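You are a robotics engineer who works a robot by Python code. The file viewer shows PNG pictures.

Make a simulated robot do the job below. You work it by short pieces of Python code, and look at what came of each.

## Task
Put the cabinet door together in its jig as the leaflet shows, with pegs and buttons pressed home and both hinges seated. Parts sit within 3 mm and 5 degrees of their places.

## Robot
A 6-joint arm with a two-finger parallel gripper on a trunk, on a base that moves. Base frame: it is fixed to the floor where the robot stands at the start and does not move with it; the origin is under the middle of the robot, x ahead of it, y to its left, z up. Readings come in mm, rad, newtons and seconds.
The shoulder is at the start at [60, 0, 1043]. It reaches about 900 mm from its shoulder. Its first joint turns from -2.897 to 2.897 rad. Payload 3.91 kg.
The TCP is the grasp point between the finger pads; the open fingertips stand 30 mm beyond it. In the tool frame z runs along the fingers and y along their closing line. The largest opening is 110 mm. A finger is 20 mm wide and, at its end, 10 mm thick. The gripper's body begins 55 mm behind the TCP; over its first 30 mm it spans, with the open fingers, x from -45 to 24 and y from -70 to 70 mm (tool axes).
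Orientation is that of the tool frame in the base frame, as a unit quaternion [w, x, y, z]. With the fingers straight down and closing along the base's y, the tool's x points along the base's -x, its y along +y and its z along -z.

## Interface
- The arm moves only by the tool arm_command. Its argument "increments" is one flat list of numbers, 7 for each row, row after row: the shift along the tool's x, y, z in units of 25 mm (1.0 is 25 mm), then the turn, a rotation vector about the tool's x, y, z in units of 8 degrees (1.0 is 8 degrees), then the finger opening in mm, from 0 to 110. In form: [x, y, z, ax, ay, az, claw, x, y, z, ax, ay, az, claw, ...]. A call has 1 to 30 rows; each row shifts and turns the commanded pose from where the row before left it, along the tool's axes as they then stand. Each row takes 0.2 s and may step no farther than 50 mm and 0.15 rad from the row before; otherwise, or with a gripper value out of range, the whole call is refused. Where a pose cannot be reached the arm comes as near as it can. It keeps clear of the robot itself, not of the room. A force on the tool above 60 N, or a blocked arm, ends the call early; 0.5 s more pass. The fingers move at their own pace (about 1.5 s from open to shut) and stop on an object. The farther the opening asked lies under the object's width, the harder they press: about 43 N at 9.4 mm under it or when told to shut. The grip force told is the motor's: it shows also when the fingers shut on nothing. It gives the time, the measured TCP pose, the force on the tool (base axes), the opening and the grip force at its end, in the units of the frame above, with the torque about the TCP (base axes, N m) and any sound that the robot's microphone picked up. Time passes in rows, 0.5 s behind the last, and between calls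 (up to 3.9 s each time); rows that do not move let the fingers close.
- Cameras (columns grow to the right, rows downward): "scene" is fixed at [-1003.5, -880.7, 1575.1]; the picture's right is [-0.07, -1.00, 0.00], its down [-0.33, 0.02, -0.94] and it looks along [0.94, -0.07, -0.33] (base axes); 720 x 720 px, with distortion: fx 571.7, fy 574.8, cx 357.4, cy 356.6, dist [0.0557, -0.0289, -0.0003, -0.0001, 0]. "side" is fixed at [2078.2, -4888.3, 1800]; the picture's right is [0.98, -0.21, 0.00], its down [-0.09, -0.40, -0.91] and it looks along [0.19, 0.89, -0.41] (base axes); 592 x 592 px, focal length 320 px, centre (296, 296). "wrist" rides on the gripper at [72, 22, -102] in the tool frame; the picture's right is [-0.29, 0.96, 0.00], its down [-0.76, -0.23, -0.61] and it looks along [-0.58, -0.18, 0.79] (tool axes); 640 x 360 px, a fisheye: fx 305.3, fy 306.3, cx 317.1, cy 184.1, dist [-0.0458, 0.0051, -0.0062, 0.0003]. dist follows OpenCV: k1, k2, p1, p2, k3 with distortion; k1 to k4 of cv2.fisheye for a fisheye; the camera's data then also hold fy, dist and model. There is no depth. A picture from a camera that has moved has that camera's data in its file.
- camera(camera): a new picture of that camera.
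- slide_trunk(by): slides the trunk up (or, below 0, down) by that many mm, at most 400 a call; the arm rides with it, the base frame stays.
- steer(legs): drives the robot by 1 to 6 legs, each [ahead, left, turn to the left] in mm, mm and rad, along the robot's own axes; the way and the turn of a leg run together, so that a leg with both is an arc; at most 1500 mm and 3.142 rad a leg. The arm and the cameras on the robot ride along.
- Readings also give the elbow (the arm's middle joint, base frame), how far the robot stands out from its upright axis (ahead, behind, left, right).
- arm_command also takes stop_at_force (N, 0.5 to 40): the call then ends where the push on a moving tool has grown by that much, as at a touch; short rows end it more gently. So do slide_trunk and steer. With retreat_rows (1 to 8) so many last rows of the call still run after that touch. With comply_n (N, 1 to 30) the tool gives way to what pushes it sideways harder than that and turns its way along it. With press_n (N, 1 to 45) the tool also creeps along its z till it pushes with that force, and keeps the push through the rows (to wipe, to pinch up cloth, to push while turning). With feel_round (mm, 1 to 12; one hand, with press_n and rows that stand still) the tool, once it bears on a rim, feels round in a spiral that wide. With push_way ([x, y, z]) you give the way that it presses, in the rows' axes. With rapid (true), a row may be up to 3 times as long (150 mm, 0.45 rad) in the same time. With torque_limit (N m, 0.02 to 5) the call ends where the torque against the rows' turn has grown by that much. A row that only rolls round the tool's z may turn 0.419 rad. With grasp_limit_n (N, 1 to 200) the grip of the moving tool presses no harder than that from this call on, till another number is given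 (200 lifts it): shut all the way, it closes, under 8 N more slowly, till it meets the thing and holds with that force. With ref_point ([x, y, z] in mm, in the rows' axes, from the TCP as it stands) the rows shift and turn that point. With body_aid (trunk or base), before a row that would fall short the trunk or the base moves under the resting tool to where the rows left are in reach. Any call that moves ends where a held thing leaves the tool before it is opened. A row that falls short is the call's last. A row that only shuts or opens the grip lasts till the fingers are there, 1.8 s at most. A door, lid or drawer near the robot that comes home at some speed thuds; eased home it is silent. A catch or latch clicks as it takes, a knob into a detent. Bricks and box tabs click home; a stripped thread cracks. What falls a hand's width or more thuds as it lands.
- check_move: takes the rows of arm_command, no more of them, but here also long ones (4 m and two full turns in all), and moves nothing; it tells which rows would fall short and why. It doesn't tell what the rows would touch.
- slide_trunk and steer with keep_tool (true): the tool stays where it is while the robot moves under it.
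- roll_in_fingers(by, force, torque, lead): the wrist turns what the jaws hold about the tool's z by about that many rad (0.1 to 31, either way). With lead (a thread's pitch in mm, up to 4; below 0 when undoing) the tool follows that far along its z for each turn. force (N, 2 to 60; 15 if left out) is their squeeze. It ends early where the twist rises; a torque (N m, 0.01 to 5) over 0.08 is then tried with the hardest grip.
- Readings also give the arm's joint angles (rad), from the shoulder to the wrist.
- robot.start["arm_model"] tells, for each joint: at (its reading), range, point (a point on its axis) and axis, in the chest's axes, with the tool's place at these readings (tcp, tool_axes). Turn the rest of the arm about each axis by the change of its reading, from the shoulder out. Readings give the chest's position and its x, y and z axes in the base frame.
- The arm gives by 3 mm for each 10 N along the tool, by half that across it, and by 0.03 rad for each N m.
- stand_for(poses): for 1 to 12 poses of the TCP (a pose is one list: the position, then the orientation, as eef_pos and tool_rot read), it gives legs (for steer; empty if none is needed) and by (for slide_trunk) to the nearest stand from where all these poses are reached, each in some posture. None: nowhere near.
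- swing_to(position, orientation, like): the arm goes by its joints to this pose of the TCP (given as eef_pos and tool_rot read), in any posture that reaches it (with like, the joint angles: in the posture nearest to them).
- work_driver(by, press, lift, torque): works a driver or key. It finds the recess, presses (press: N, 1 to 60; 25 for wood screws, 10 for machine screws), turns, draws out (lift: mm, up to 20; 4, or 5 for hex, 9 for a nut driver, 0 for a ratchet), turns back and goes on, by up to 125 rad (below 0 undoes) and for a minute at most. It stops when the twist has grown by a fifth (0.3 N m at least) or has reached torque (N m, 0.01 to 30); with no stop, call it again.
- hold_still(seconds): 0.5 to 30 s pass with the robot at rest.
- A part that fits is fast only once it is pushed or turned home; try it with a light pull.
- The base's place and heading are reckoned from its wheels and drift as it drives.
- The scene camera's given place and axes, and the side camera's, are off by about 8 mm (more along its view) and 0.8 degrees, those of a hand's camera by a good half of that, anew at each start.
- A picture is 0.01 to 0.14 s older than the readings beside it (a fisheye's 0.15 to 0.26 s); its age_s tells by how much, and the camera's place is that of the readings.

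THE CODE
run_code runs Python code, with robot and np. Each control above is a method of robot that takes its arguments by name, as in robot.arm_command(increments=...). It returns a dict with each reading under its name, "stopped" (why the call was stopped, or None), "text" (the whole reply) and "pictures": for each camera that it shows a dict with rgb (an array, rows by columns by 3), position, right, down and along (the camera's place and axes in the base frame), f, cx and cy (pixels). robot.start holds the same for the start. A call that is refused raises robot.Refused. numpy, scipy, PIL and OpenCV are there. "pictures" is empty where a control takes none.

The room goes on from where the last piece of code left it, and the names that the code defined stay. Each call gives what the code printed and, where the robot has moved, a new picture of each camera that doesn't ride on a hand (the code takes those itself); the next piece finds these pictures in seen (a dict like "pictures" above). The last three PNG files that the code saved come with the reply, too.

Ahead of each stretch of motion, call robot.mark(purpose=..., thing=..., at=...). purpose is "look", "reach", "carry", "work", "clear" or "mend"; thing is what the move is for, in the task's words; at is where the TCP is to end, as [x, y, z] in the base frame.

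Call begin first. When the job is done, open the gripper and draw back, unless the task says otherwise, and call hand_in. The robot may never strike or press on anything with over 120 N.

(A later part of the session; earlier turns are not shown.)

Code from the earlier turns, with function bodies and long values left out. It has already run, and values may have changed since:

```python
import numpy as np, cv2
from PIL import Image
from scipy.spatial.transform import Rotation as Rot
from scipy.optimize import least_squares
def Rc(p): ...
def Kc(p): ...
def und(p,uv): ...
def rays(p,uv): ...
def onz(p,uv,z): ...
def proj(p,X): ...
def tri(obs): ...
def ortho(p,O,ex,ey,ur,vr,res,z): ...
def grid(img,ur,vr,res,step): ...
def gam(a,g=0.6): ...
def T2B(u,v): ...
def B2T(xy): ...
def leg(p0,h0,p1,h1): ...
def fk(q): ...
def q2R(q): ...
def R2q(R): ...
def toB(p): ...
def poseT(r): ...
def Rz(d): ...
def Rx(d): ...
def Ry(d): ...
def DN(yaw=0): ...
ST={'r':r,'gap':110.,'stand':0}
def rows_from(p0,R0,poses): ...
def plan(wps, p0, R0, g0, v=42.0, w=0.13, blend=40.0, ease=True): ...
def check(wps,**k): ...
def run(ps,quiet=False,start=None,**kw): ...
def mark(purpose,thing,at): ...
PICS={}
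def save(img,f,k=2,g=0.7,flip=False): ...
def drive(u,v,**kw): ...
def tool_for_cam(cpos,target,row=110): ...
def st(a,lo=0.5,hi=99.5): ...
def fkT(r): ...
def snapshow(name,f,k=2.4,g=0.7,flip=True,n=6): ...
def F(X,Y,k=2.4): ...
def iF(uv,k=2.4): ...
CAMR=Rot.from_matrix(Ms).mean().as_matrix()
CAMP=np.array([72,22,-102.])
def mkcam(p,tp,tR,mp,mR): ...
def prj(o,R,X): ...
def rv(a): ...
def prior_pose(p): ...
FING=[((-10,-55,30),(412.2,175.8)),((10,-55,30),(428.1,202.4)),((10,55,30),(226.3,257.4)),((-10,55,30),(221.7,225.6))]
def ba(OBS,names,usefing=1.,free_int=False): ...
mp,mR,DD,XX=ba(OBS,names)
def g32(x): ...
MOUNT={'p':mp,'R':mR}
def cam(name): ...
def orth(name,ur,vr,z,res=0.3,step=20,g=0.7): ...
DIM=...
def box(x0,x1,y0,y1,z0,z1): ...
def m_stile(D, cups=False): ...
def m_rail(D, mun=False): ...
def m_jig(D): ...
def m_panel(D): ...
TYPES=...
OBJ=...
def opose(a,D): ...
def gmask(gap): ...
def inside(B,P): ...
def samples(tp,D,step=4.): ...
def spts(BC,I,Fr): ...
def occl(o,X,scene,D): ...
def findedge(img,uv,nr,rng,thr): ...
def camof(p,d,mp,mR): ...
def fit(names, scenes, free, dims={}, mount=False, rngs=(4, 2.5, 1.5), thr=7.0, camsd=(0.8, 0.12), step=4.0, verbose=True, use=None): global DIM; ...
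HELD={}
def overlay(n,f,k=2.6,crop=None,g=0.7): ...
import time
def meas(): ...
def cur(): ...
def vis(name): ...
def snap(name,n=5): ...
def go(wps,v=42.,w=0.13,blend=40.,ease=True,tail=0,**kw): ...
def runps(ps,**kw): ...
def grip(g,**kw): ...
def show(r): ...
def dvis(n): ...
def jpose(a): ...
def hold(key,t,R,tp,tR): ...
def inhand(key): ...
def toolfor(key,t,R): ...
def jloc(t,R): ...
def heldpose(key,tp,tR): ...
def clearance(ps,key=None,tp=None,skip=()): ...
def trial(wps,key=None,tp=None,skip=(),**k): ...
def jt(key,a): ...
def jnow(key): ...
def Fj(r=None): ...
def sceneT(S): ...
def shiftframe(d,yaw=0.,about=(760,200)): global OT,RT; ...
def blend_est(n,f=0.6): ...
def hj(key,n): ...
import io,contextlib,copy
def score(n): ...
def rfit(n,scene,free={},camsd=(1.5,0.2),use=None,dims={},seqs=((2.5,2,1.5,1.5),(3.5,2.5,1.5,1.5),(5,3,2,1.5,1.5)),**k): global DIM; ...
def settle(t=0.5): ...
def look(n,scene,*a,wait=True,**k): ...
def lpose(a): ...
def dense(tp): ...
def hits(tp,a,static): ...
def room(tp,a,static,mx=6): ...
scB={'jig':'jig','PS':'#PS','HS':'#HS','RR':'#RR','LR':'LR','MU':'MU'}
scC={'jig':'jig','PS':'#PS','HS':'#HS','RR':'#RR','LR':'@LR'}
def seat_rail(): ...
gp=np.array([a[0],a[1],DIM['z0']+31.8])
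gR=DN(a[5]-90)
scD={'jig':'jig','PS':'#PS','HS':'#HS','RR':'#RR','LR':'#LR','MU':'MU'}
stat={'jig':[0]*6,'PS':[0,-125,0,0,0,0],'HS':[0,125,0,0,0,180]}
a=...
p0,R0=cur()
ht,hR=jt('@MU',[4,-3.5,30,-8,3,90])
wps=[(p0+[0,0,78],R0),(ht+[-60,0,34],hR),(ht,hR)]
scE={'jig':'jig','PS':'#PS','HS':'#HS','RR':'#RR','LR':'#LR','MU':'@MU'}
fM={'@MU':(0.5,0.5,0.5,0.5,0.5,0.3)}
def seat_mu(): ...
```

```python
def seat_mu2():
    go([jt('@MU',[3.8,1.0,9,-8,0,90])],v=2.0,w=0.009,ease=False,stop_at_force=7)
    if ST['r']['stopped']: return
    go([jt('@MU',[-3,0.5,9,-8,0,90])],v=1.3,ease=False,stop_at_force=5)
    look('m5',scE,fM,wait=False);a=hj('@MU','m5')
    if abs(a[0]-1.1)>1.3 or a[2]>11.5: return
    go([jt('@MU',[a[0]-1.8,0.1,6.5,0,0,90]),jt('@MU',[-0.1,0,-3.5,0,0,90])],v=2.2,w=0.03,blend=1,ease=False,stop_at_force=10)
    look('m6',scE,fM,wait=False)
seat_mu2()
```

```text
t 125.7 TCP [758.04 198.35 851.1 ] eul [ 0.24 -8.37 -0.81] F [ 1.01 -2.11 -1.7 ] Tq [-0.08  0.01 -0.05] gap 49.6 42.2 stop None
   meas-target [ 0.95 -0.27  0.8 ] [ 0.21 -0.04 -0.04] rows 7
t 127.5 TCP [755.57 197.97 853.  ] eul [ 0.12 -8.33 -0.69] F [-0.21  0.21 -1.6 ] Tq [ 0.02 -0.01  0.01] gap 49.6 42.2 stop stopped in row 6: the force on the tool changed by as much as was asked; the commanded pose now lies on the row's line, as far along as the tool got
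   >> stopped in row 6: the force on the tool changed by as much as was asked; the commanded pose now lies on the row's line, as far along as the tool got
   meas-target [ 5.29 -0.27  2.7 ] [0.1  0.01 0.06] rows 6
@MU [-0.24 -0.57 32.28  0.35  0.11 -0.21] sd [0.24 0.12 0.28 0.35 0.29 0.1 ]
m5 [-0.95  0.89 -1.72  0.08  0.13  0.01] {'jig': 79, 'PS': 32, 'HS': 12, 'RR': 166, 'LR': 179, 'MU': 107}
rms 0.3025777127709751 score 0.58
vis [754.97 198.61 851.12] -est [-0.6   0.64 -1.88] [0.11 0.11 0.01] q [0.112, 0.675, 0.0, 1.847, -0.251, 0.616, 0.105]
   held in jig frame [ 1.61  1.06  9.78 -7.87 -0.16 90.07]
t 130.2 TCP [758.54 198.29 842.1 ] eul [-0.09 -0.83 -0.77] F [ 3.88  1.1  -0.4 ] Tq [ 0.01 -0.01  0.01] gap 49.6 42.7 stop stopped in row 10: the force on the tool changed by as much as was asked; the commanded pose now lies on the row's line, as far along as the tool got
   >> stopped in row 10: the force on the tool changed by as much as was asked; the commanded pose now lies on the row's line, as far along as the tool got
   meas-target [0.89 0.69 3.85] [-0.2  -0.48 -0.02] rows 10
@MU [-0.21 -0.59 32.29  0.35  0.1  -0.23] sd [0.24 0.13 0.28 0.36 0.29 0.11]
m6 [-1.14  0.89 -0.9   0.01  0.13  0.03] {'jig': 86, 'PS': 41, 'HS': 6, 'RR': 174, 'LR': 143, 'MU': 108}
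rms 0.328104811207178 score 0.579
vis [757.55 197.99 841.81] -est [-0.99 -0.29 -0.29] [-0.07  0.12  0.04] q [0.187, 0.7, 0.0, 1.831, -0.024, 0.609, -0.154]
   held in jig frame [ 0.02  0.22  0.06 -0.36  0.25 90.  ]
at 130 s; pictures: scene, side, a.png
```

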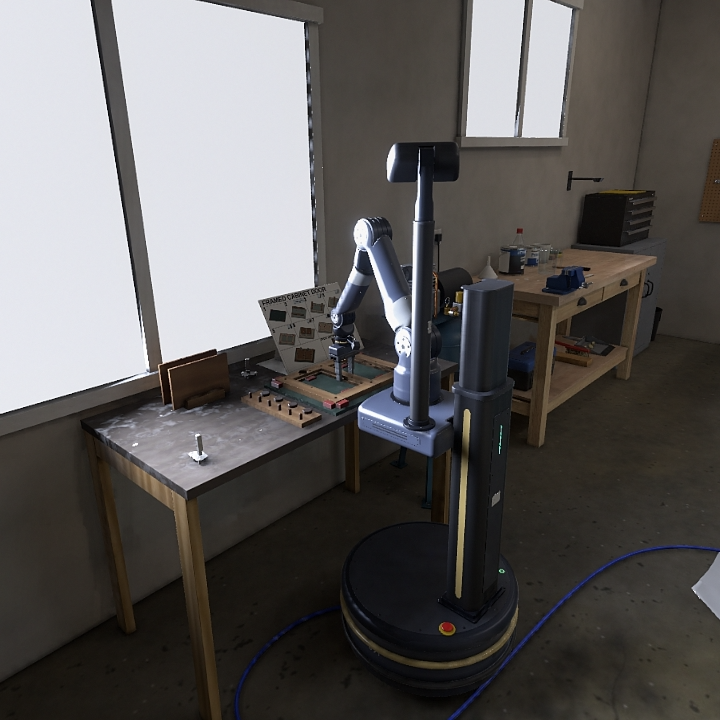

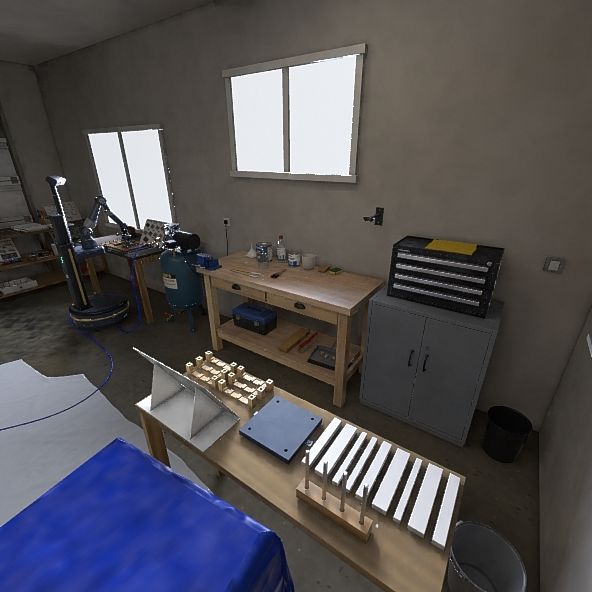

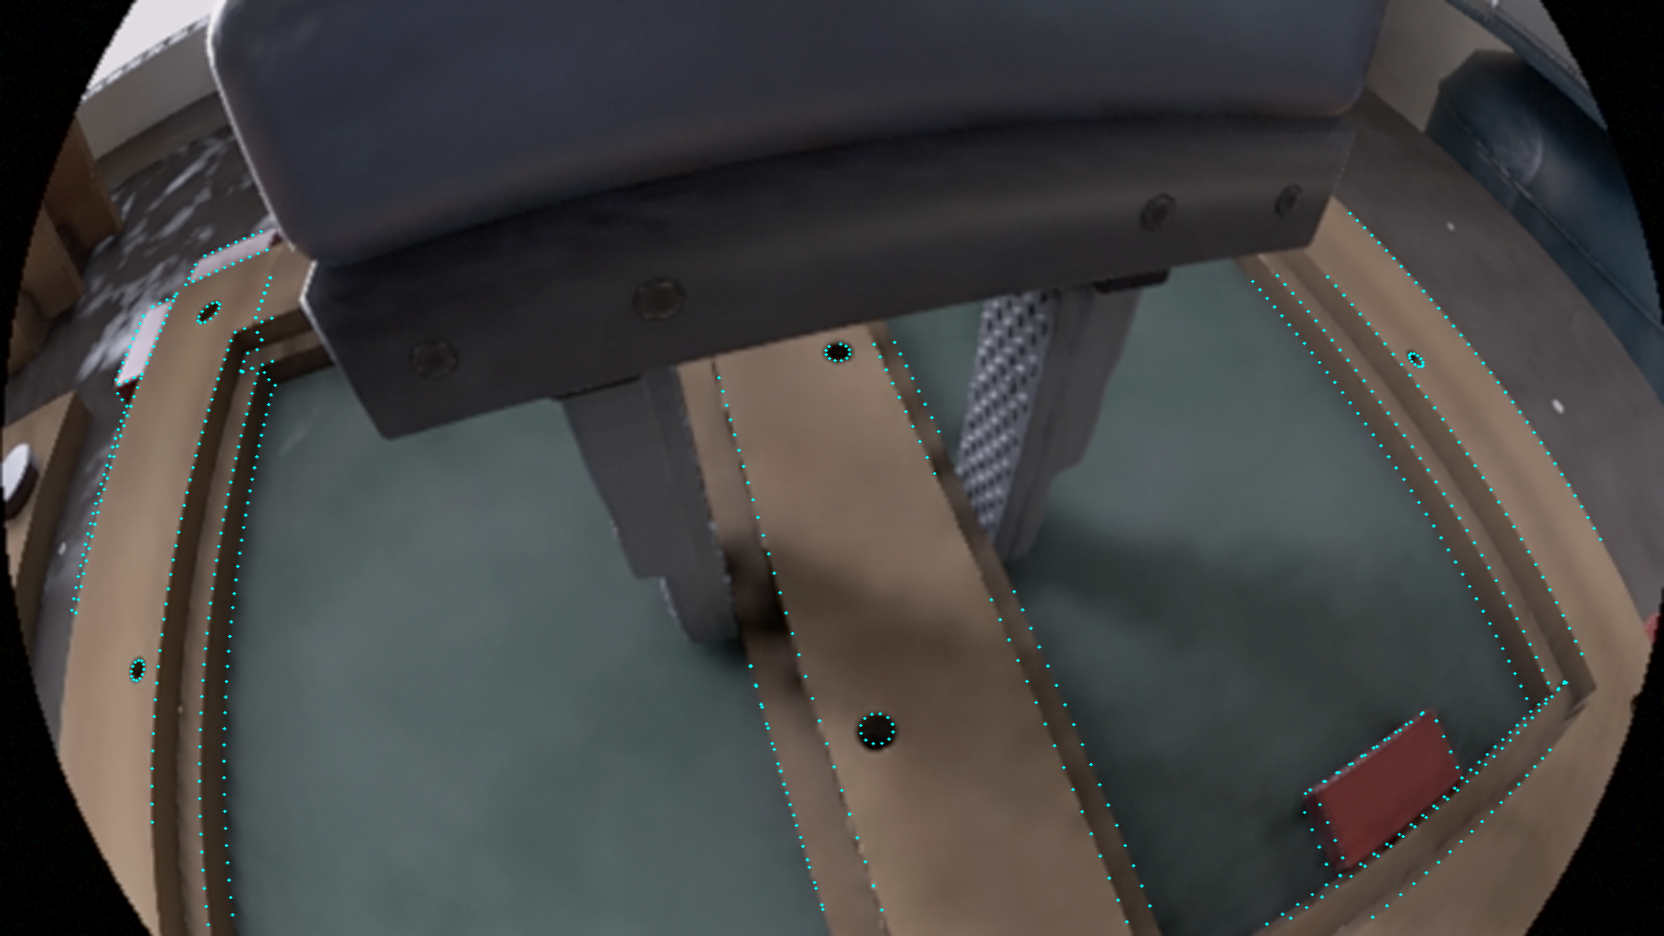

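```python
OBJ['#MU']=[0,0.2,0.3,0,0,90]
def F6(X,Y): return F(X,Y,2.6)
PG={'P1':[('r3',F6(292,398)),('r6',F6(225,320)),('mid1',F(785,553)),('jig3',F(256,557))],
'P2':[('r3',F6(273,524)),('r6',F6(184,443)),('mid1',F(818,652)),('jig3',F(241,640))],
'P3':[('r3',F6(264,683)),('r6',F6(148,606)),('mid1',F(851,759)),('l1',F6(1210,558)),('l2',F6(1262,481))],
'P4':[('r3',F6(273,862)),('r6',F6(131,807)),('l0',F6(691,800)),('l1',F6(1314,760)),('l2',F6(1393,713))],
'B1':[('l0',F6(750,413)),('mid1',F(889,577)),('jig3',F(321,598))],
'B2':[('l0',F6(805,582)),('mid1',F(941,711)),('r3',F6(412,626)),('r6',F6(312,561)),('l1',F6(1215,355))],
'B3':[('l0',F6(878,797)),('r3',F6(441,892)),('l1',F6(1347,558)),('l2',F6(1403,492))]}
for k,o in PG.items(): print(k,*tri([(cam(n),uv) for n,uv in o]))
save(PICS['l2']['rgb'][::-1,::-1][160:330,450:630],'a.png',7,0.7)
Image.fromarray(np.hstack([orth(n,(390,500),(20,360),z,0.3,20) for n,z in(('jig1',814),('l0',814),('l1',814),('r3',814))])).save('b.png')
save(PICS['h4']['rgb'][::-1,::-1][0:70,555:625],'c.png',12,0.6)
```

```text
P1 [423.31 318.91 831.05] [0.63, 0.31, 0.35, 0.59]
P2 [422.78 268.26 831.59] [0.29, 0.18, 0.12, 0.44]
P3 [427.34 197.91 830.32] [18.03, 17.69, 21.47, 28.09, 26.83]
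P4 [422.28 147.51 836.9 ] [20.7, 20.99, 18.4, 29.7, 29.59]
B1 [468.79 297.86 819.61] [0.57, 0.28, 0.38]
B2 [467.95 227.19 820.91] [0.18, 0.84, 0.5, 0.06, 0.66]
B3 [466.75 157.91 820.32] [0.68, 1.35, 0.88, 0.45]
at 130 s; pictures: a.png, b.png, c.png
```

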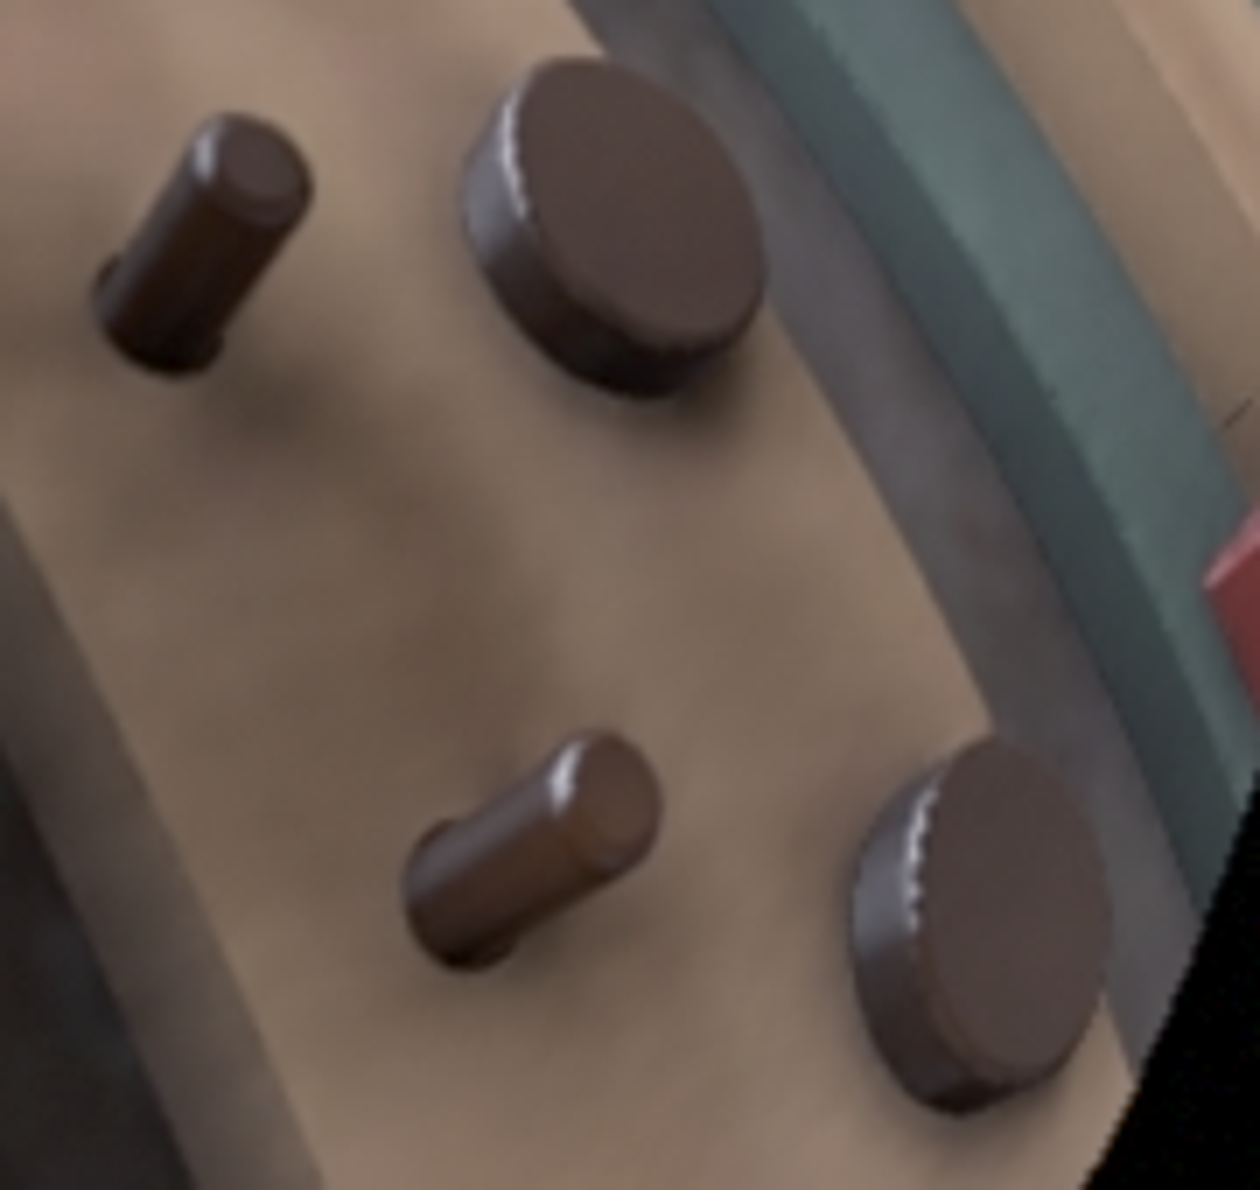

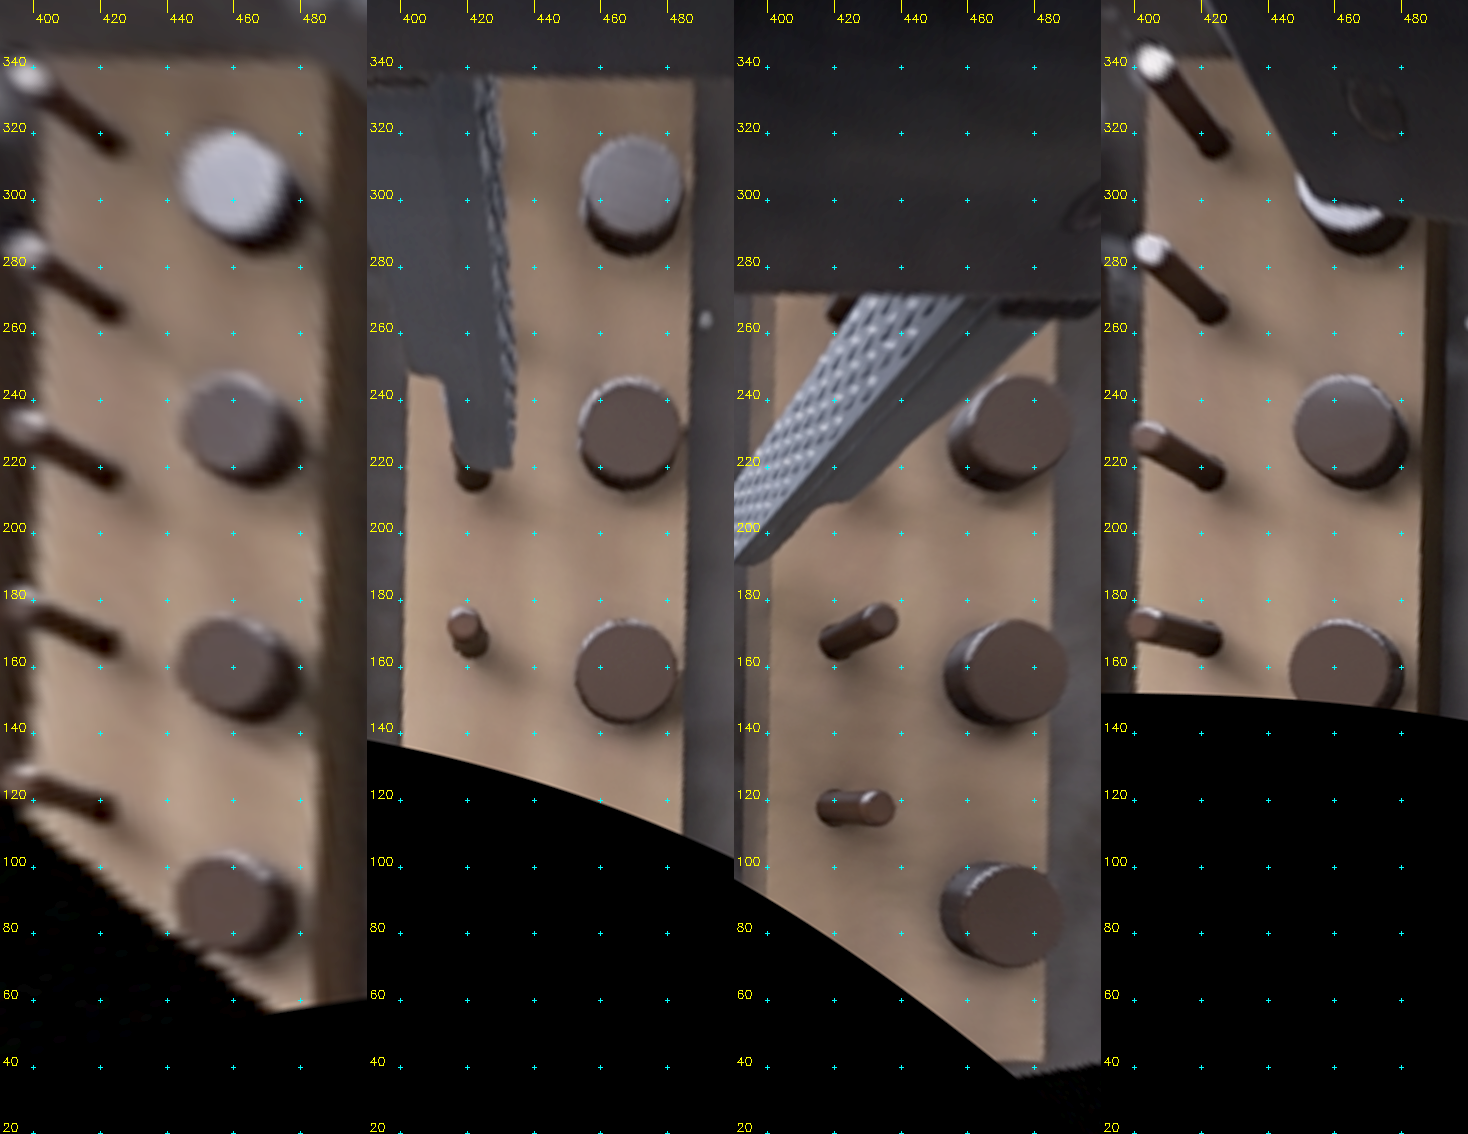

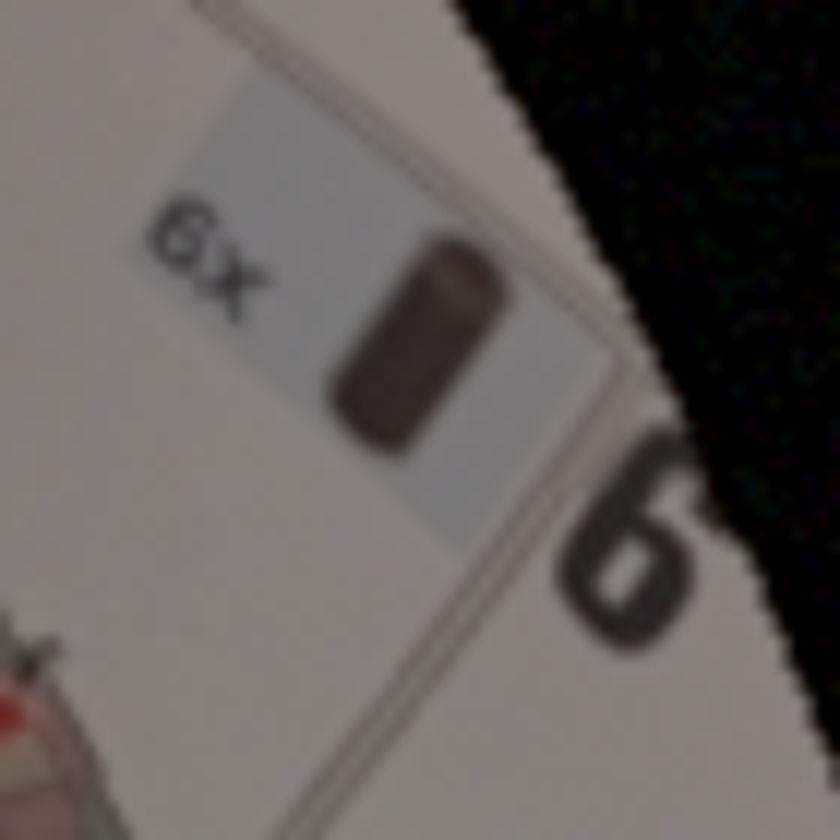

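```python
DIM.update(pr=4.,pL=26.,pc=1.,kr=14.,kh=6.,kc=0.5,sr=2.5,sL=10.,bw=85.,bl=300.,bh=16.)
def m_peg(D):
    zs=np.linspace(-1+D['pc']/26,-D['pc']/26,15)*D['pL']
    return [],[(0,0,z,D['pr']) for z in zs]+[(0,0,0,D['pr']-D['pc']),(0,0,-D['pL'],D['pr']-D['pc'])]
def m_btn(D):
    zs=np.linspace(-D['kh']+D['kc'],-D['kc'],4)
    return [],[(0,0,z,D['kr']) for z in zs]+[(0,0,0,D['kr']-D['kc']),(0,0,-D['kh'],D['kr']-D['kc'])]
TYPES['PB']=lambda D:([box(-D['bw']/2,D['bw']/2,-D['bl']/2,D['bl']/2,0,D['bh'])],[])
CYL=set()
for i in range(6): TYPES['g%d'%i]=m_peg;CYL.add('g%d'%i);OBJ['g%d'%i]=[423.3-0.58*i,318.6-50.1*i,33,0,0,0]
for i in range(4): TYPES['k%d'%i]=m_btn;CYL.add('k%d'%i);OBJ['k%d'%i]=[468.7-0.85*i,297.7-70*i,22.2,0,0,0]
OBJ['PB']=[444.,192,0,0,0,-0.65]
def cyl_samples(tp,D,ol):
    C=np.array(TYPES[tp](D)[1]);I=[];Fr=[];Tn=[];n=len(C)-2;d=np.hypot(ol[0],ol[1]);a0=np.arctan2(ol[1],ol[0]);r=C[0,3]
    da=np.arccos(min(1,r/max(d,1e-6)))
    if d>r*1.5:
        for j in range(n):
            for s_ in(-1,1): a=a0+s_*da;I.append(-1-j);Fr.append([np.cos(a),np.sin(a),0]);Tn.append([0,0,1.])
    m=max(20,int(6.28*r/1.5));el=np.arctan2(ol[2],d)
    for a in np.arange(m)*2*np.pi/m:
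        c=np.cos(a-a0)
        if d>r and c*d>r: j=0 if c*np.cos(el)<np.sin(el) or True else n+1
        else: j=n-1 if -c*np.cos(el)<np.sin(el) else n
        if d<=r: j=n-1
        I.append(-1-j);Fr.append([np.cos(a),np.sin(a),0]);Tn.append([-np.sin(a),np.cos(a),0])
    return np.array(I),np.array(Fr),np.array(Tn)
def occl(o,X,scene,D,own=None):
    hid=np.zeros(len(X),bool)
    for tp,(t,R) in scene.items():
        B,C=TYPES[tp](D);ol=(o-t)@R;Xl=(X-t)@R;d=ol-Xl;d/=np.linalg.norm(d,axis=1)[:,None];d[np.abs(d)<1e-9]=1e-9
        if tp in CYL:
            if tp==own: continue
            C=np.array(C);r=C[:,3].max()+0.8;A=(d[:,:2]**2).sum(1);b=(d[:,:2]*Xl[:,:2]).sum(1);c=(Xl[:,:2]**2).sum(1)-r*r;q=b*b-A*c;sq=np.sqrt(np.maximum(q,0))
            za=(C[:,2].min()-Xl[:,2])/d[:,2];zb=(C[:,2].max()+0.5-Xl[:,2])/d[:,2]
            t0=np.maximum((-b-sq)/A,np.minimum(za,zb));t1=np.minimum((-b+sq)/A,np.maximum(za,zb));hid|=(q>0)&(t1>t0)&(t1>0.3);continue
        if not len(B): continue
        B=np.array(B);a=(B[None,:,:3]+.15-Xl[:,None])/d[:,None];b=(B[None,:,3:]-.15-Xl[:,None])/d[:,None]
        t0=np.minimum(a,b).max(2);t1=np.maximum(a,b).min(2);hid|=((t1>t0)&(t1>0.3)).any(1)
    return hid
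def wpose(key,O,D,tt=None,tR=None):
    if key[0]=='@': a=O[key];return tt+tR@np.array(a[:3]),tR@HELD[key]@Rz(a[5])@rv([a[3],a[4],0])
    if key[0]=='#':
        t,R=opose(O['jig'],D);a=O[key];return t+R@np.array(a[:3]),R@Rz(a[5])@rv([a[3],a[4],0])
    return opose(O[key],D)
def fit(names,scenes,free,dims={},mount=False,rngs=(4,2.5,1.5),thr=7.,camsd=(0.8,0.12),step=4.,verbose=True,use=None):
    global DIM
    for n in names: PICS[n]['prior']=prior_pose(PICS[n]);DD.setdefault(n,np.zeros(6))
    idx=[];x0=[];sd=[];mu=[]
    def add(k,i,v,s_,m): idx.append((k,i));x0.append(v);sd.append(s_);mu.append(m)
    for k,s6 in free.items():
        for i in range(6):
            if s6[i]>0: add(('o',k),i,OBJ[k][i],s6[i],OBJ[k][i])
    for k,s_ in dims.items(): add(('d',k),0,DIM[k],s_,DIM[k])
    for n in names:
        cs=PICS[n].get('camsd',camsd)
        if cs[0]>0:
            for i in range(6): add(('c',n),i,DD[n][i],cs[i//3],0)
    if mount:
        m0=np.r_[MOUNT['p']-CAMP,np.degrees(Rot.from_matrix(CAMR.T@MOUNT['R']).as_rotvec())]
        for i in range(6): add(('m',0),i,m0[i],(4,0.5)[i//3],0)
    x=np.array(x0,float);sd=np.array(sd);mu=np.array(mu,float)
    def unp(x):
        O={k:list(v) for k,v in OBJ.items()};D=dict(DIM);Cc={n:DD[n].copy() for n in names};m=np.zeros(6)
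        for((a,k),i),v in zip(idx,x):
            if a=='o':O[k][i]=v
            elif a=='d':D[k]=v
            elif a=='c':Cc[k][i]=v
            else:m[i]=v
        return O,D,Cc,((CAMP+m[:3],CAMR@rv(m[3:])) if mount else (MOUNT['p'],MOUNT['R']))
    for rng in rngs:
        O,D,Cc,(mp,mR)=unp(x);M=[];SM={}
        for n in names:
            p=PICS[n];o,R,tt,tR=camof(p,Cc[n],mp,mR);sc={tp:wpose(k,O,D,tt,tR) for tp,k in scenes[n].items()};mk=gmask(p['gap']);img=p['rgb'].astype(np.float32)
            if 'mask' in p: mk=mk*p['mask']
            for tp,key in scenes[n].items():
                if use is not None and tp not in use: continue
                t,Ro=sc[tp]
                if tp in CYL: SM[tp]=cyl_samples(tp,D,(o-t)@Ro)
                elif tp not in SM: SM[tp]=samples(tp,D,step)
                I,Fr,Tn=SM[tp];X=t+spts(TYPES[tp](D),I,Fr)@Ro.T;uv=prj(o,R,X);ui=uv.round().astype(int)
                ok=(ui[:,0]>=0)&(ui[:,0]<640)&(ui[:,1]>=0)&(ui[:,1]<360)&(((X-o)@R)[:,2]>0)&(np.linalg.norm(X-o,axis=1)<p.get('far',520));ok[ok]=mk[ui[ok,1],ui[ok,0]]>0
                if ok.sum()==0: continue
                ok[ok]=~occl(o,X[ok],sc,D,tp)
                if ok.sum()==0: continue
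                I,Fr,X,uv=I[ok],Fr[ok],X[ok],uv[ok];tn=prj(o,R,X+0.3*Tn[ok]@Ro.T)-uv;ln=np.linalg.norm(tn,axis=1);tn/=ln[:,None];nr=np.c_[tn[:,1],-tn[:,0]]
                off,g,good=findedge(img,uv,nr,rng,thr)
                if tp not in CYL:
                    dd=uv[None]-uv[:,None];dn=np.abs((dd*nr[:,None]).sum(2));dt=np.abs((dd*tn[:,None]).sum(2))
                    good&=~((dn>0.5)&(dn<2.6)&(dt<3)&(np.abs(nr@nr.T)>0.9)&((I[:,None]>=0)|(I[:,None]!=I[None]))).any(1)
                wt=np.minimum(1,np.sqrt(g/30))*np.minimum(1,np.sqrt(ln/0.3*step/3))
                M.append((n,tp,key,I[good],Fr[good],(uv+off[:,None]*nr)[good],nr[good],wt[good],uv))
        def res(x):
            O,D,Cc,(mp,mR)=unp(x);cs={n:camof(PICS[n],Cc[n],mp,mR) for n in names};BC={tp:TYPES[tp](D) for tp in SM};out=[];wp={}
            for n,tp,key,I,Fr,q,nr,wt,_ in M:
                o,R,tt,tR=cs[n]
                if key[0]=='@' or key not in wp: wp[key]=wpose(key,O,D,tt,tR)
                t,Ro=wp[key];e=((prj(o,R,t+spts(BC[tp],I,Fr)@Ro.T)-q)*nr).sum(1)
                c=0.25*rng;e=np.sign(e)*c*np.sqrt(np.log1p((e/c)**2));out.append(e*wt/0.8)
            out.append((x-mu)/sd)
            if mount:
                for P,v in FING: out.append((prj(mp,mR,P)[0]-F(*v,1))/0.4)
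            return np.concatenate(out)
        o_=least_squares(res,x,x_scale=sd,max_nfev=8);x=o_.x
    O,D,Cc,(mp,mR)=unp(x);se=np.sqrt(np.diag(np.linalg.inv(o_.jac.T@o_.jac)));SE=dict(zip(idx,se))
    for k in free: OBJ[k]=O[k];print(k,np.array(O[k]),'sd',np.array([SE.get((('o',k),i),0) for i in range(6)]))
    DIM=D
    if dims: print({k:(round(float(D[k]),2),round(float(SE[(('d',k),0)]),2)) for k in dims})
    for n in names:
        DD[n]=Cc[n]
        if verbose: print(n,DD[n],{m[1]:len(m[3]) for m in M if m[0]==n})
    if mount: MOUNT['p']=mp;MOUNT['R']=mR;print('mount',x[-6:],se[-6:])
    print('rms',np.sqrt(2*o_.cost/len(o_.fun)));ST['M']=M
blk={k:k for k in['PB']+sorted(CYL)}
base0={k:k for k in('jig','PS','HS','LR','RR','MU')}
SC={n:{**base0,**blk} for n in('jig1','jig3','mid1','mid2','st1')}
SC['r4']={'jig':'jig','PS':'#PS','HS':'#HS','RR':'@RR','LR':'LR',**blk};SC['r3']=SC['r4'];SC['r6']=SC['r4']
SC['l0']={**scB,**blk};SC['l1']=SC['l0'];SC['l2']={**scB,**blk,'LR':'@LR'};SC['m0']={**scD,**blk};SC['m1']={**scD,**blk};SC['m3']=scE;SC['l3']=scC
for n in('r3','r4','r6','l0','l1','l2','m0','m1','m3','l3'): PICS[n]['camsd']=(1.6,0.15)
t0=time.time()
frp={k:(1.5,1.5,1.5,0,0,0) for k in CYL};frp['PB']=(2,2,0,0,0,0.5)
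nm=['jig1','mid1','r3','r6','l0','l1','l2']
sv={n:PICS[n].get('camsd') for n in nm}
for n in nm: PICS[n]['camsd']=(0,0)
fit(nm,SC,frp,dims=dict(bw=2,bl=2,bh=1,pr=0.3,kr=0.5,kh=1),rngs=(3,2,1.5),use=list(blk),verbose=False)
for n in nm: PICS[n]['camsd']=sv[n] or (0.8,0.12)
print(time.time()-t0);overlay('l2','a.png',6,(400,80,640,360));overlay('r6','b.png',6,(0,90,240,360))
```

```text
g5 [420.4  68.1  33.    0.    0.    0. ] sd [1.5 1.5 1.5 0.  0.  0. ]
g1 [422.93 267.4   35.06   0.     0.     0.  ] sd [0.23 0.25 0.3  0.   0.   0.  ]
g2 [422.54 217.42  33.9    0.     0.     0.  ] sd [0.28 0.2  0.42 0.   0.   0.  ]
g4 [421.72 117.69  32.46   0.     0.     0.  ] sd [0.84 0.13 1.02 0.   0.   0.  ]
k1 [467.82 227.2   24.3    0.     0.     0.  ] sd [0.09 0.11 0.2  0.   0.   0.  ]
g3 [421.13 168.17  33.71   0.     0.     0.  ] sd [0.16 0.09 0.27 0.   0.   0.  ]
k2 [466.82 156.82  24.16   0.     0.     0.  ] sd [0.08 0.1  0.15 0.   0.   0.  ]
g0 [423.23 317.99  34.66   0.     0.     0.  ] sd [0.29 0.4  0.39 0.   0.   0.  ]
k3 [466.22  86.97  23.28   0.     0.     0.  ] sd [0.76 0.22 0.85 0.   0.   0.  ]
k0 [469.01 297.4   23.97   0.     0.     0.  ] sd [0.16 0.32 0.43 0.   0.   0.  ]
PB [443.39 192.32   0.     0.     0.    -1.01] sd [0.05 0.92 0.   0.   0.   0.05]
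{'bw': (84.18, 0.09), 'bl': (300.16, 1.79), 'bh': (15.63, 0.09), 'pr': (4.61, 0.05), 'kr': (14.67, 0.07), 'kh': (8.49, 0.23)}
rms 0.3642895682018287
3.1922032833099365
at 130 s; pictures: a.png, b.png
```

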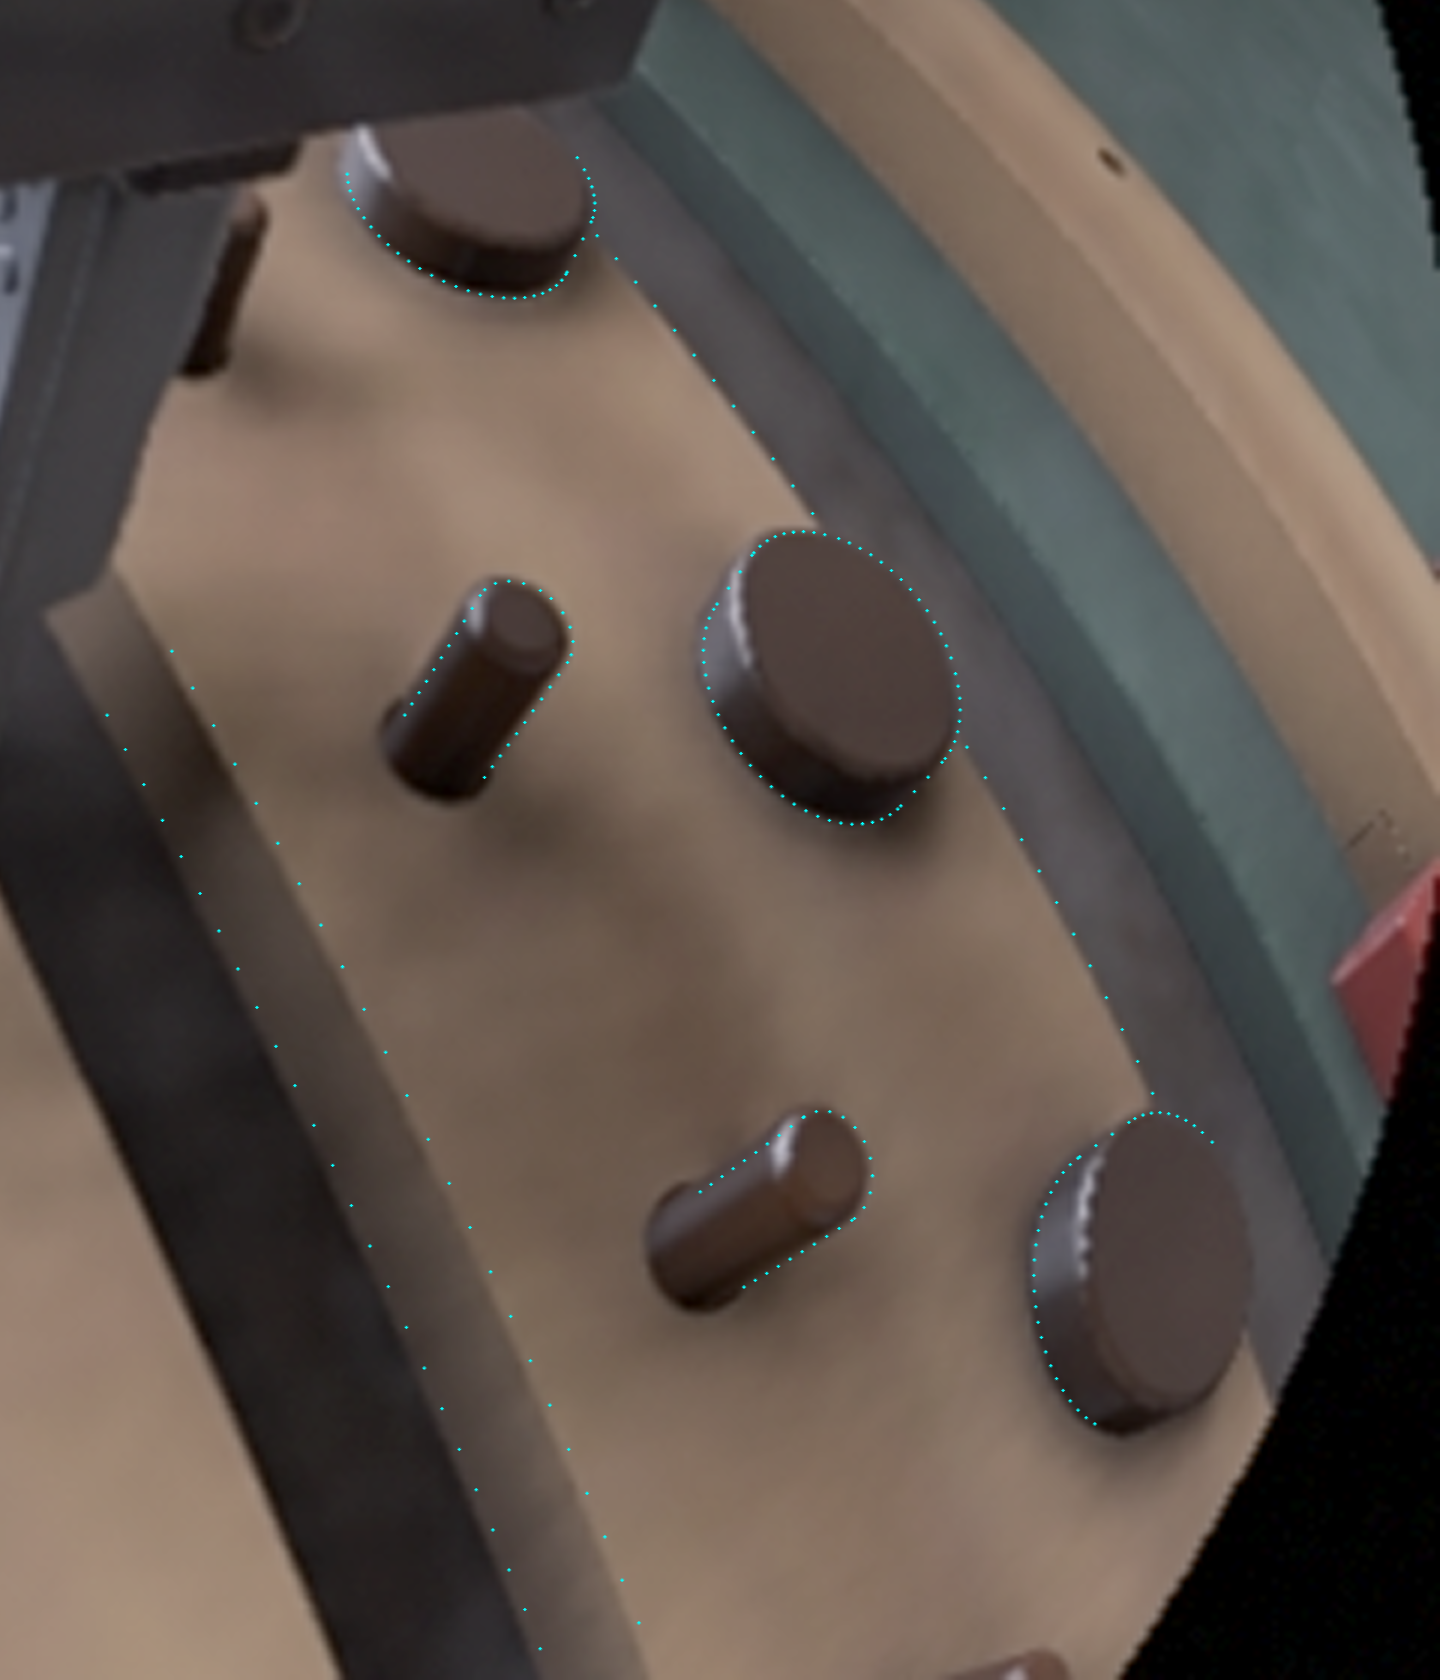

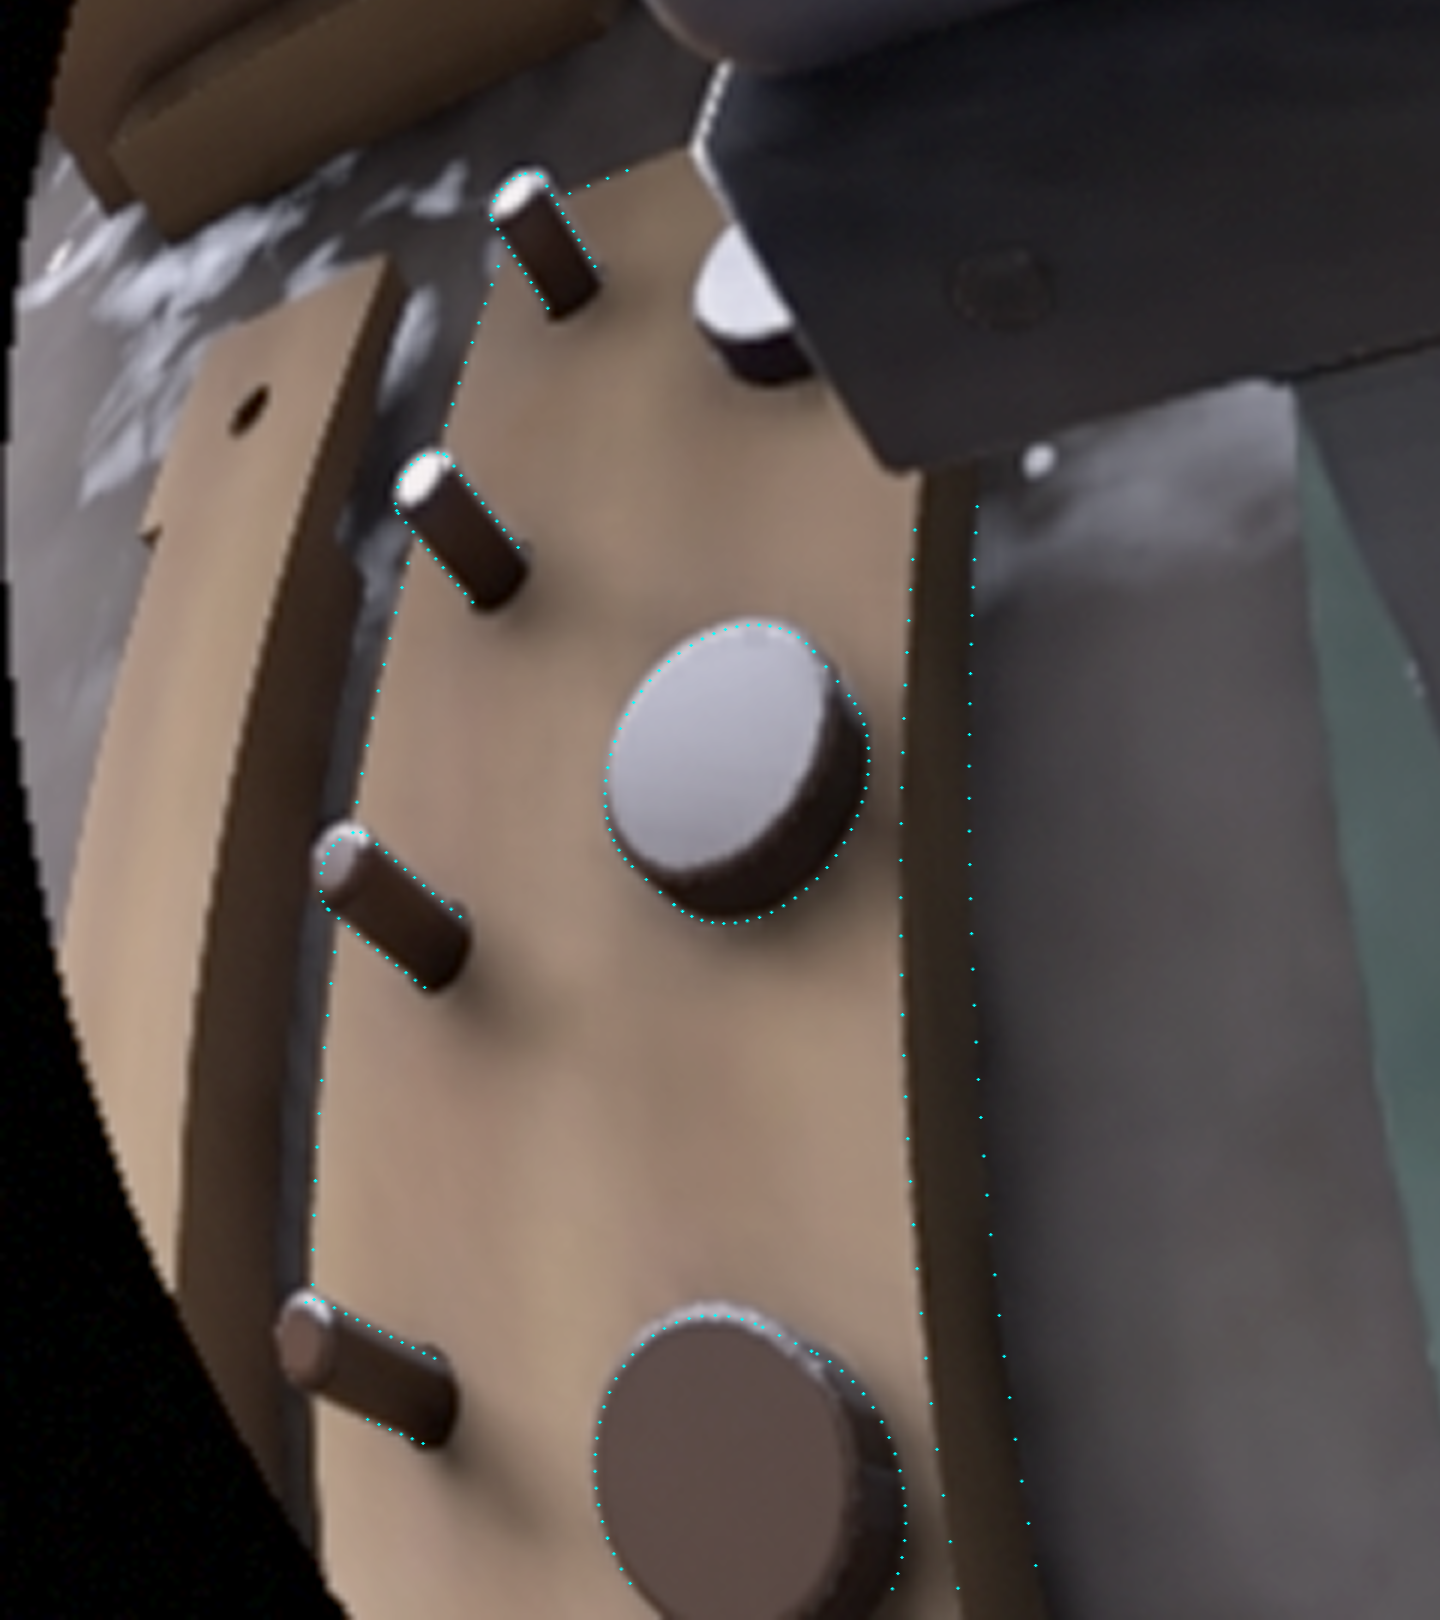

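```python
t0=time.time()
nm=['jig1','mid1','mid2','st1','r3','r6','l0','l1','l2','m0','m1','m3']
frg={k:(1,1,1,0,0,0) for k in CYL if k!='g5'};frg['PB']=(1,1,0,0,0,0.3)
frg.update({k:(1,1,0,0,0,0.3) for k in('PS','HS','LR','RR','MU')});frg['jig']=(1,1,1,0,0,0.2)
frg.update({k:(0.3,0.3,0,0,0,0.1) for k in('#PS','#HS','#RR','#LR')});frg.update({k:(1,1,1,0.3,0.3,0.3) for k in('@RR','@LR','@MU')})
for k in('#PS','#HS','#RR','#LR','#MU'): OBJ[k][2]=0
for n in nm: PICS[n]['far']=430
old=copy.deepcopy((OBJ,DIM,MOUNT,DD))
fit(nm,SC,frg,dims=dict(z0=1,T=0.5,H=0.5,W=0.3,Rb=0.3,hr=0.5,br=0.5,bx=0.5,cr=0.5,cy=0.5,hy=0.5,dr=0.5,bh=0.5,pr=0.3,kr=0.5,kh=0.5),mount=True,rngs=(1.8,1.5),step=6.)
print(time.time()-t0)
```

```text
g1 [422.78 267.53  34.84   0.     0.     0.  ] sd [0.26 0.26 0.21 0.   0.   0.  ]
g2 [421.99 217.55  34.98   0.     0.     0.  ] sd [0.28 0.25 0.25 0.   0.   0.  ]
g4 [421.85 117.79  32.99   0.     0.     0.  ] sd [0.63 0.25 0.71 0.   0.   0.  ]
k1 [468.17 226.83  24.66   0.     0.     0.  ] sd [0.24 0.24 0.18 0.   0.   0.  ]
g3 [421.14 167.76  34.73   0.     0.     0.  ] sd [0.25 0.23 0.21 0.   0.   0.  ]
k2 [467.11 156.93  24.43   0.     0.     0.  ] sd [0.24 0.24 0.16 0.   0.   0.  ]
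g0 [423.57 317.61  34.93   0.     0.     0.  ] sd [0.3  0.29 0.29 0.   0.   0.  ]
k3 [466.33  87.11  24.01   0.     0.     0.  ] sd [0.57 0.29 0.6  0.   0.   0.  ]
k0 [469.21 296.92  24.64   0.     0.     0.  ] sd [0.26 0.27 0.23 0.   0.   0.  ]
PB [443.65 192.28   0.     0.     0.    -0.93] sd [0.23 0.3  0.   0.   0.   0.07]
PS [100.02 399.93   0.     0.     0.   -90.09] sd [0.35 0.4  0.   0.   0.   0.08]
HS [1130.8   264.41    0.      0.      0.     89.02] sd [1.  1.  0.  0.  0.  0.3]
LR [349.64 194.37   0.     0.     0.    89.49] sd [0.23 0.26 0.   0.   0.   0.07]
RR [1035.75  213.5     0.      0.      0.    -90.11] sd [0.54 0.65 0.   0.   0.   0.22]
MU [181.11 200.02   0.     0.     0.    88.47] sd [0.27 0.31 0.   0.   0.   0.07]
jig [758.66 197.66  11.85   0.     0.    -0.93] sd [0.26 0.34 0.2  0.   0.   0.06]
#PS [  -0.02 -124.94    0.      0.      0.      0.01] sd [0.26 0.12 0.   0.   0.   0.06]
#HS [ -0.01 124.68   0.     0.     0.   179.98] sd [0.18 0.14 0.   0.   0.   0.06]
#RR [-174.63   -0.02    0.      0.      0.    -89.91] sd [0.13 0.16 0.   0.   0.   0.06]
#LR [174.74   0.19   0.     0.     0.    90.04] sd [0.2  0.19 0.   0.   0.   0.08]
@RR [-0.44 -0.45 32.1  -0.06  0.13 -0.08] sd [0.28 0.16 0.4  0.24 0.26 0.12]
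@LR [-0.47 -0.46 31.93 -0.   -0.13 -0.04] sd [0.3  0.17 0.41 0.26 0.26 0.13]
@MU [ 0.11 -0.52 32.5   0.32 -0.02 -0.19] sd [0.28 0.16 0.4  0.26 0.22 0.11]
{'z0': (798.4, 0.41), 'T': (18.86, 0.08), 'H': (9.49, 0.08), 'W': (50.22, 0.06), 'Rb': (8.0, 0.04), 'hr': (4.72, 0.07), 'br': (2.94, 0.05), 'bx': (9.01, 0.07), 'cr': (17.18, 0.17), 'cy': (3.62, 0.26), 'hy': (-5.93, 0.27), 'dr': (3.59, 0.19), 'bh': (15.83, 0.12), 'pr': (4.81, 0.04), 'kr': (14.73, 0.05), 'kh': (8.33, 0.16)}
jig1 [ 0.03  0.07  0.13 -0.01 -0.01  0.07] {'jig': 87, 'RR': 62}
mid1 [-0.05 -0.67  0.04 -0.07 -0.01  0.02] {'jig': 90, 'PS': 45, 'LR': 114, 'MU': 100, 'PB': 39, 'g0': 31, 'g1': 31, 'g2': 32, 'k0': 64, 'k1': 64, 'k2': 34}
mid2 [0.39 0.32 0.34 0.03 0.03 0.04] {'PS': 52, 'LR': 106, 'MU': 76, 'PB': 97, 'g0': 29, 'g1': 30, 'g2': 31, 'g3': 32, 'k0': 50, 'k1': 61, 'k2': 62}
st1 [ 0.01 -0.1  -0.17 -0.1  -0.13  0.04] {'PS': 118, 'LR': 102, 'MU': 72, 'PB': 49, 'g0': 30, 'g1': 29, 'k0': 42}
r3 [-0.36  0.47 -1.31  0.1  -0.01 -0.12] {'jig': 60, 'PS': 25, 'HS': 53, 'RR': 54, 'LR': 111, 'PB': 61, 'g1': 30, 'g2': 31, 'g3': 32, 'k0': 20, 'k1': 69, 'k2': 44}
r6 [-1.16  0.34 -0.68 -0.02 -0.04 -0.  ] {'jig': 64, 'PS': 26, 'HS': 50, 'RR': 56, 'LR': 71, 'PB': 44, 'g0': 33, 'g1': 30, 'g2': 32, 'g3': 17, 'k1': 69, 'k2': 46}
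l0 [-1.09  1.58 -0.9   0.01 -0.01  0.  ] {'jig': 107, 'PS': 118, 'HS': 32, 'RR': 84, 'LR': 103, 'MU': 133, 'PB': 49, 'g3': 33, 'k0': 69, 'k1': 66, 'k2': 59}
l1 [-0.93  1.08 -0.27  0.05 -0.02 -0.04] {'jig': 63, 'PS': 4, 'HS': 24, 'RR': 88, 'LR': 112, 'MU': 137, 'PB': 60, 'g3': 32, 'g4': 30, 'k1': 33, 'k2': 67, 'k3': 56}
l2 [-1.06  1.62  0.34 -0.03  0.02 -0.1 ] {'jig': 60, 'HS': 29, 'RR': 75, 'LR': 63, 'MU': 131, 'PB': 46, 'g3': 32, 'g4': 28, 'k1': 37, 'k2': 64, 'k3': 32}
m0 [-0.22  0.67 -0.5   0.01  0.12  0.03] {'jig': 142, 'PS': 14, 'HS': 196, 'RR': 136, 'LR': 139, 'PB': 41, 'g1': 14, 'k0': 69, 'k1': 69, 'k2': 8}
m1 [-0.68  1.15  1.04  0.01  0.09 -0.06] {'jig': 16, 'MU': 153, 'PB': 75, 'g1': 26, 'g2': 27, 'g3': 31, 'g4': 11, 'k0': 44, 'k1': 53, 'k2': 61}
m3 [-0.75  0.5   0.46  0.08  0.02  0.  ] {'jig': 65, 'PS': 21, 'HS': 7, 'RR': 125, 'LR': 130, 'MU': 83}
mount [ 2.94  2.75 -4.1  -0.08  0.16  0.26] [0.21 0.19 0.26 0.05 0.05 0.05]
rms 0.2538583651787672
22.694952726364136
at 130 s; pictures: none, as the robot has not moved
```

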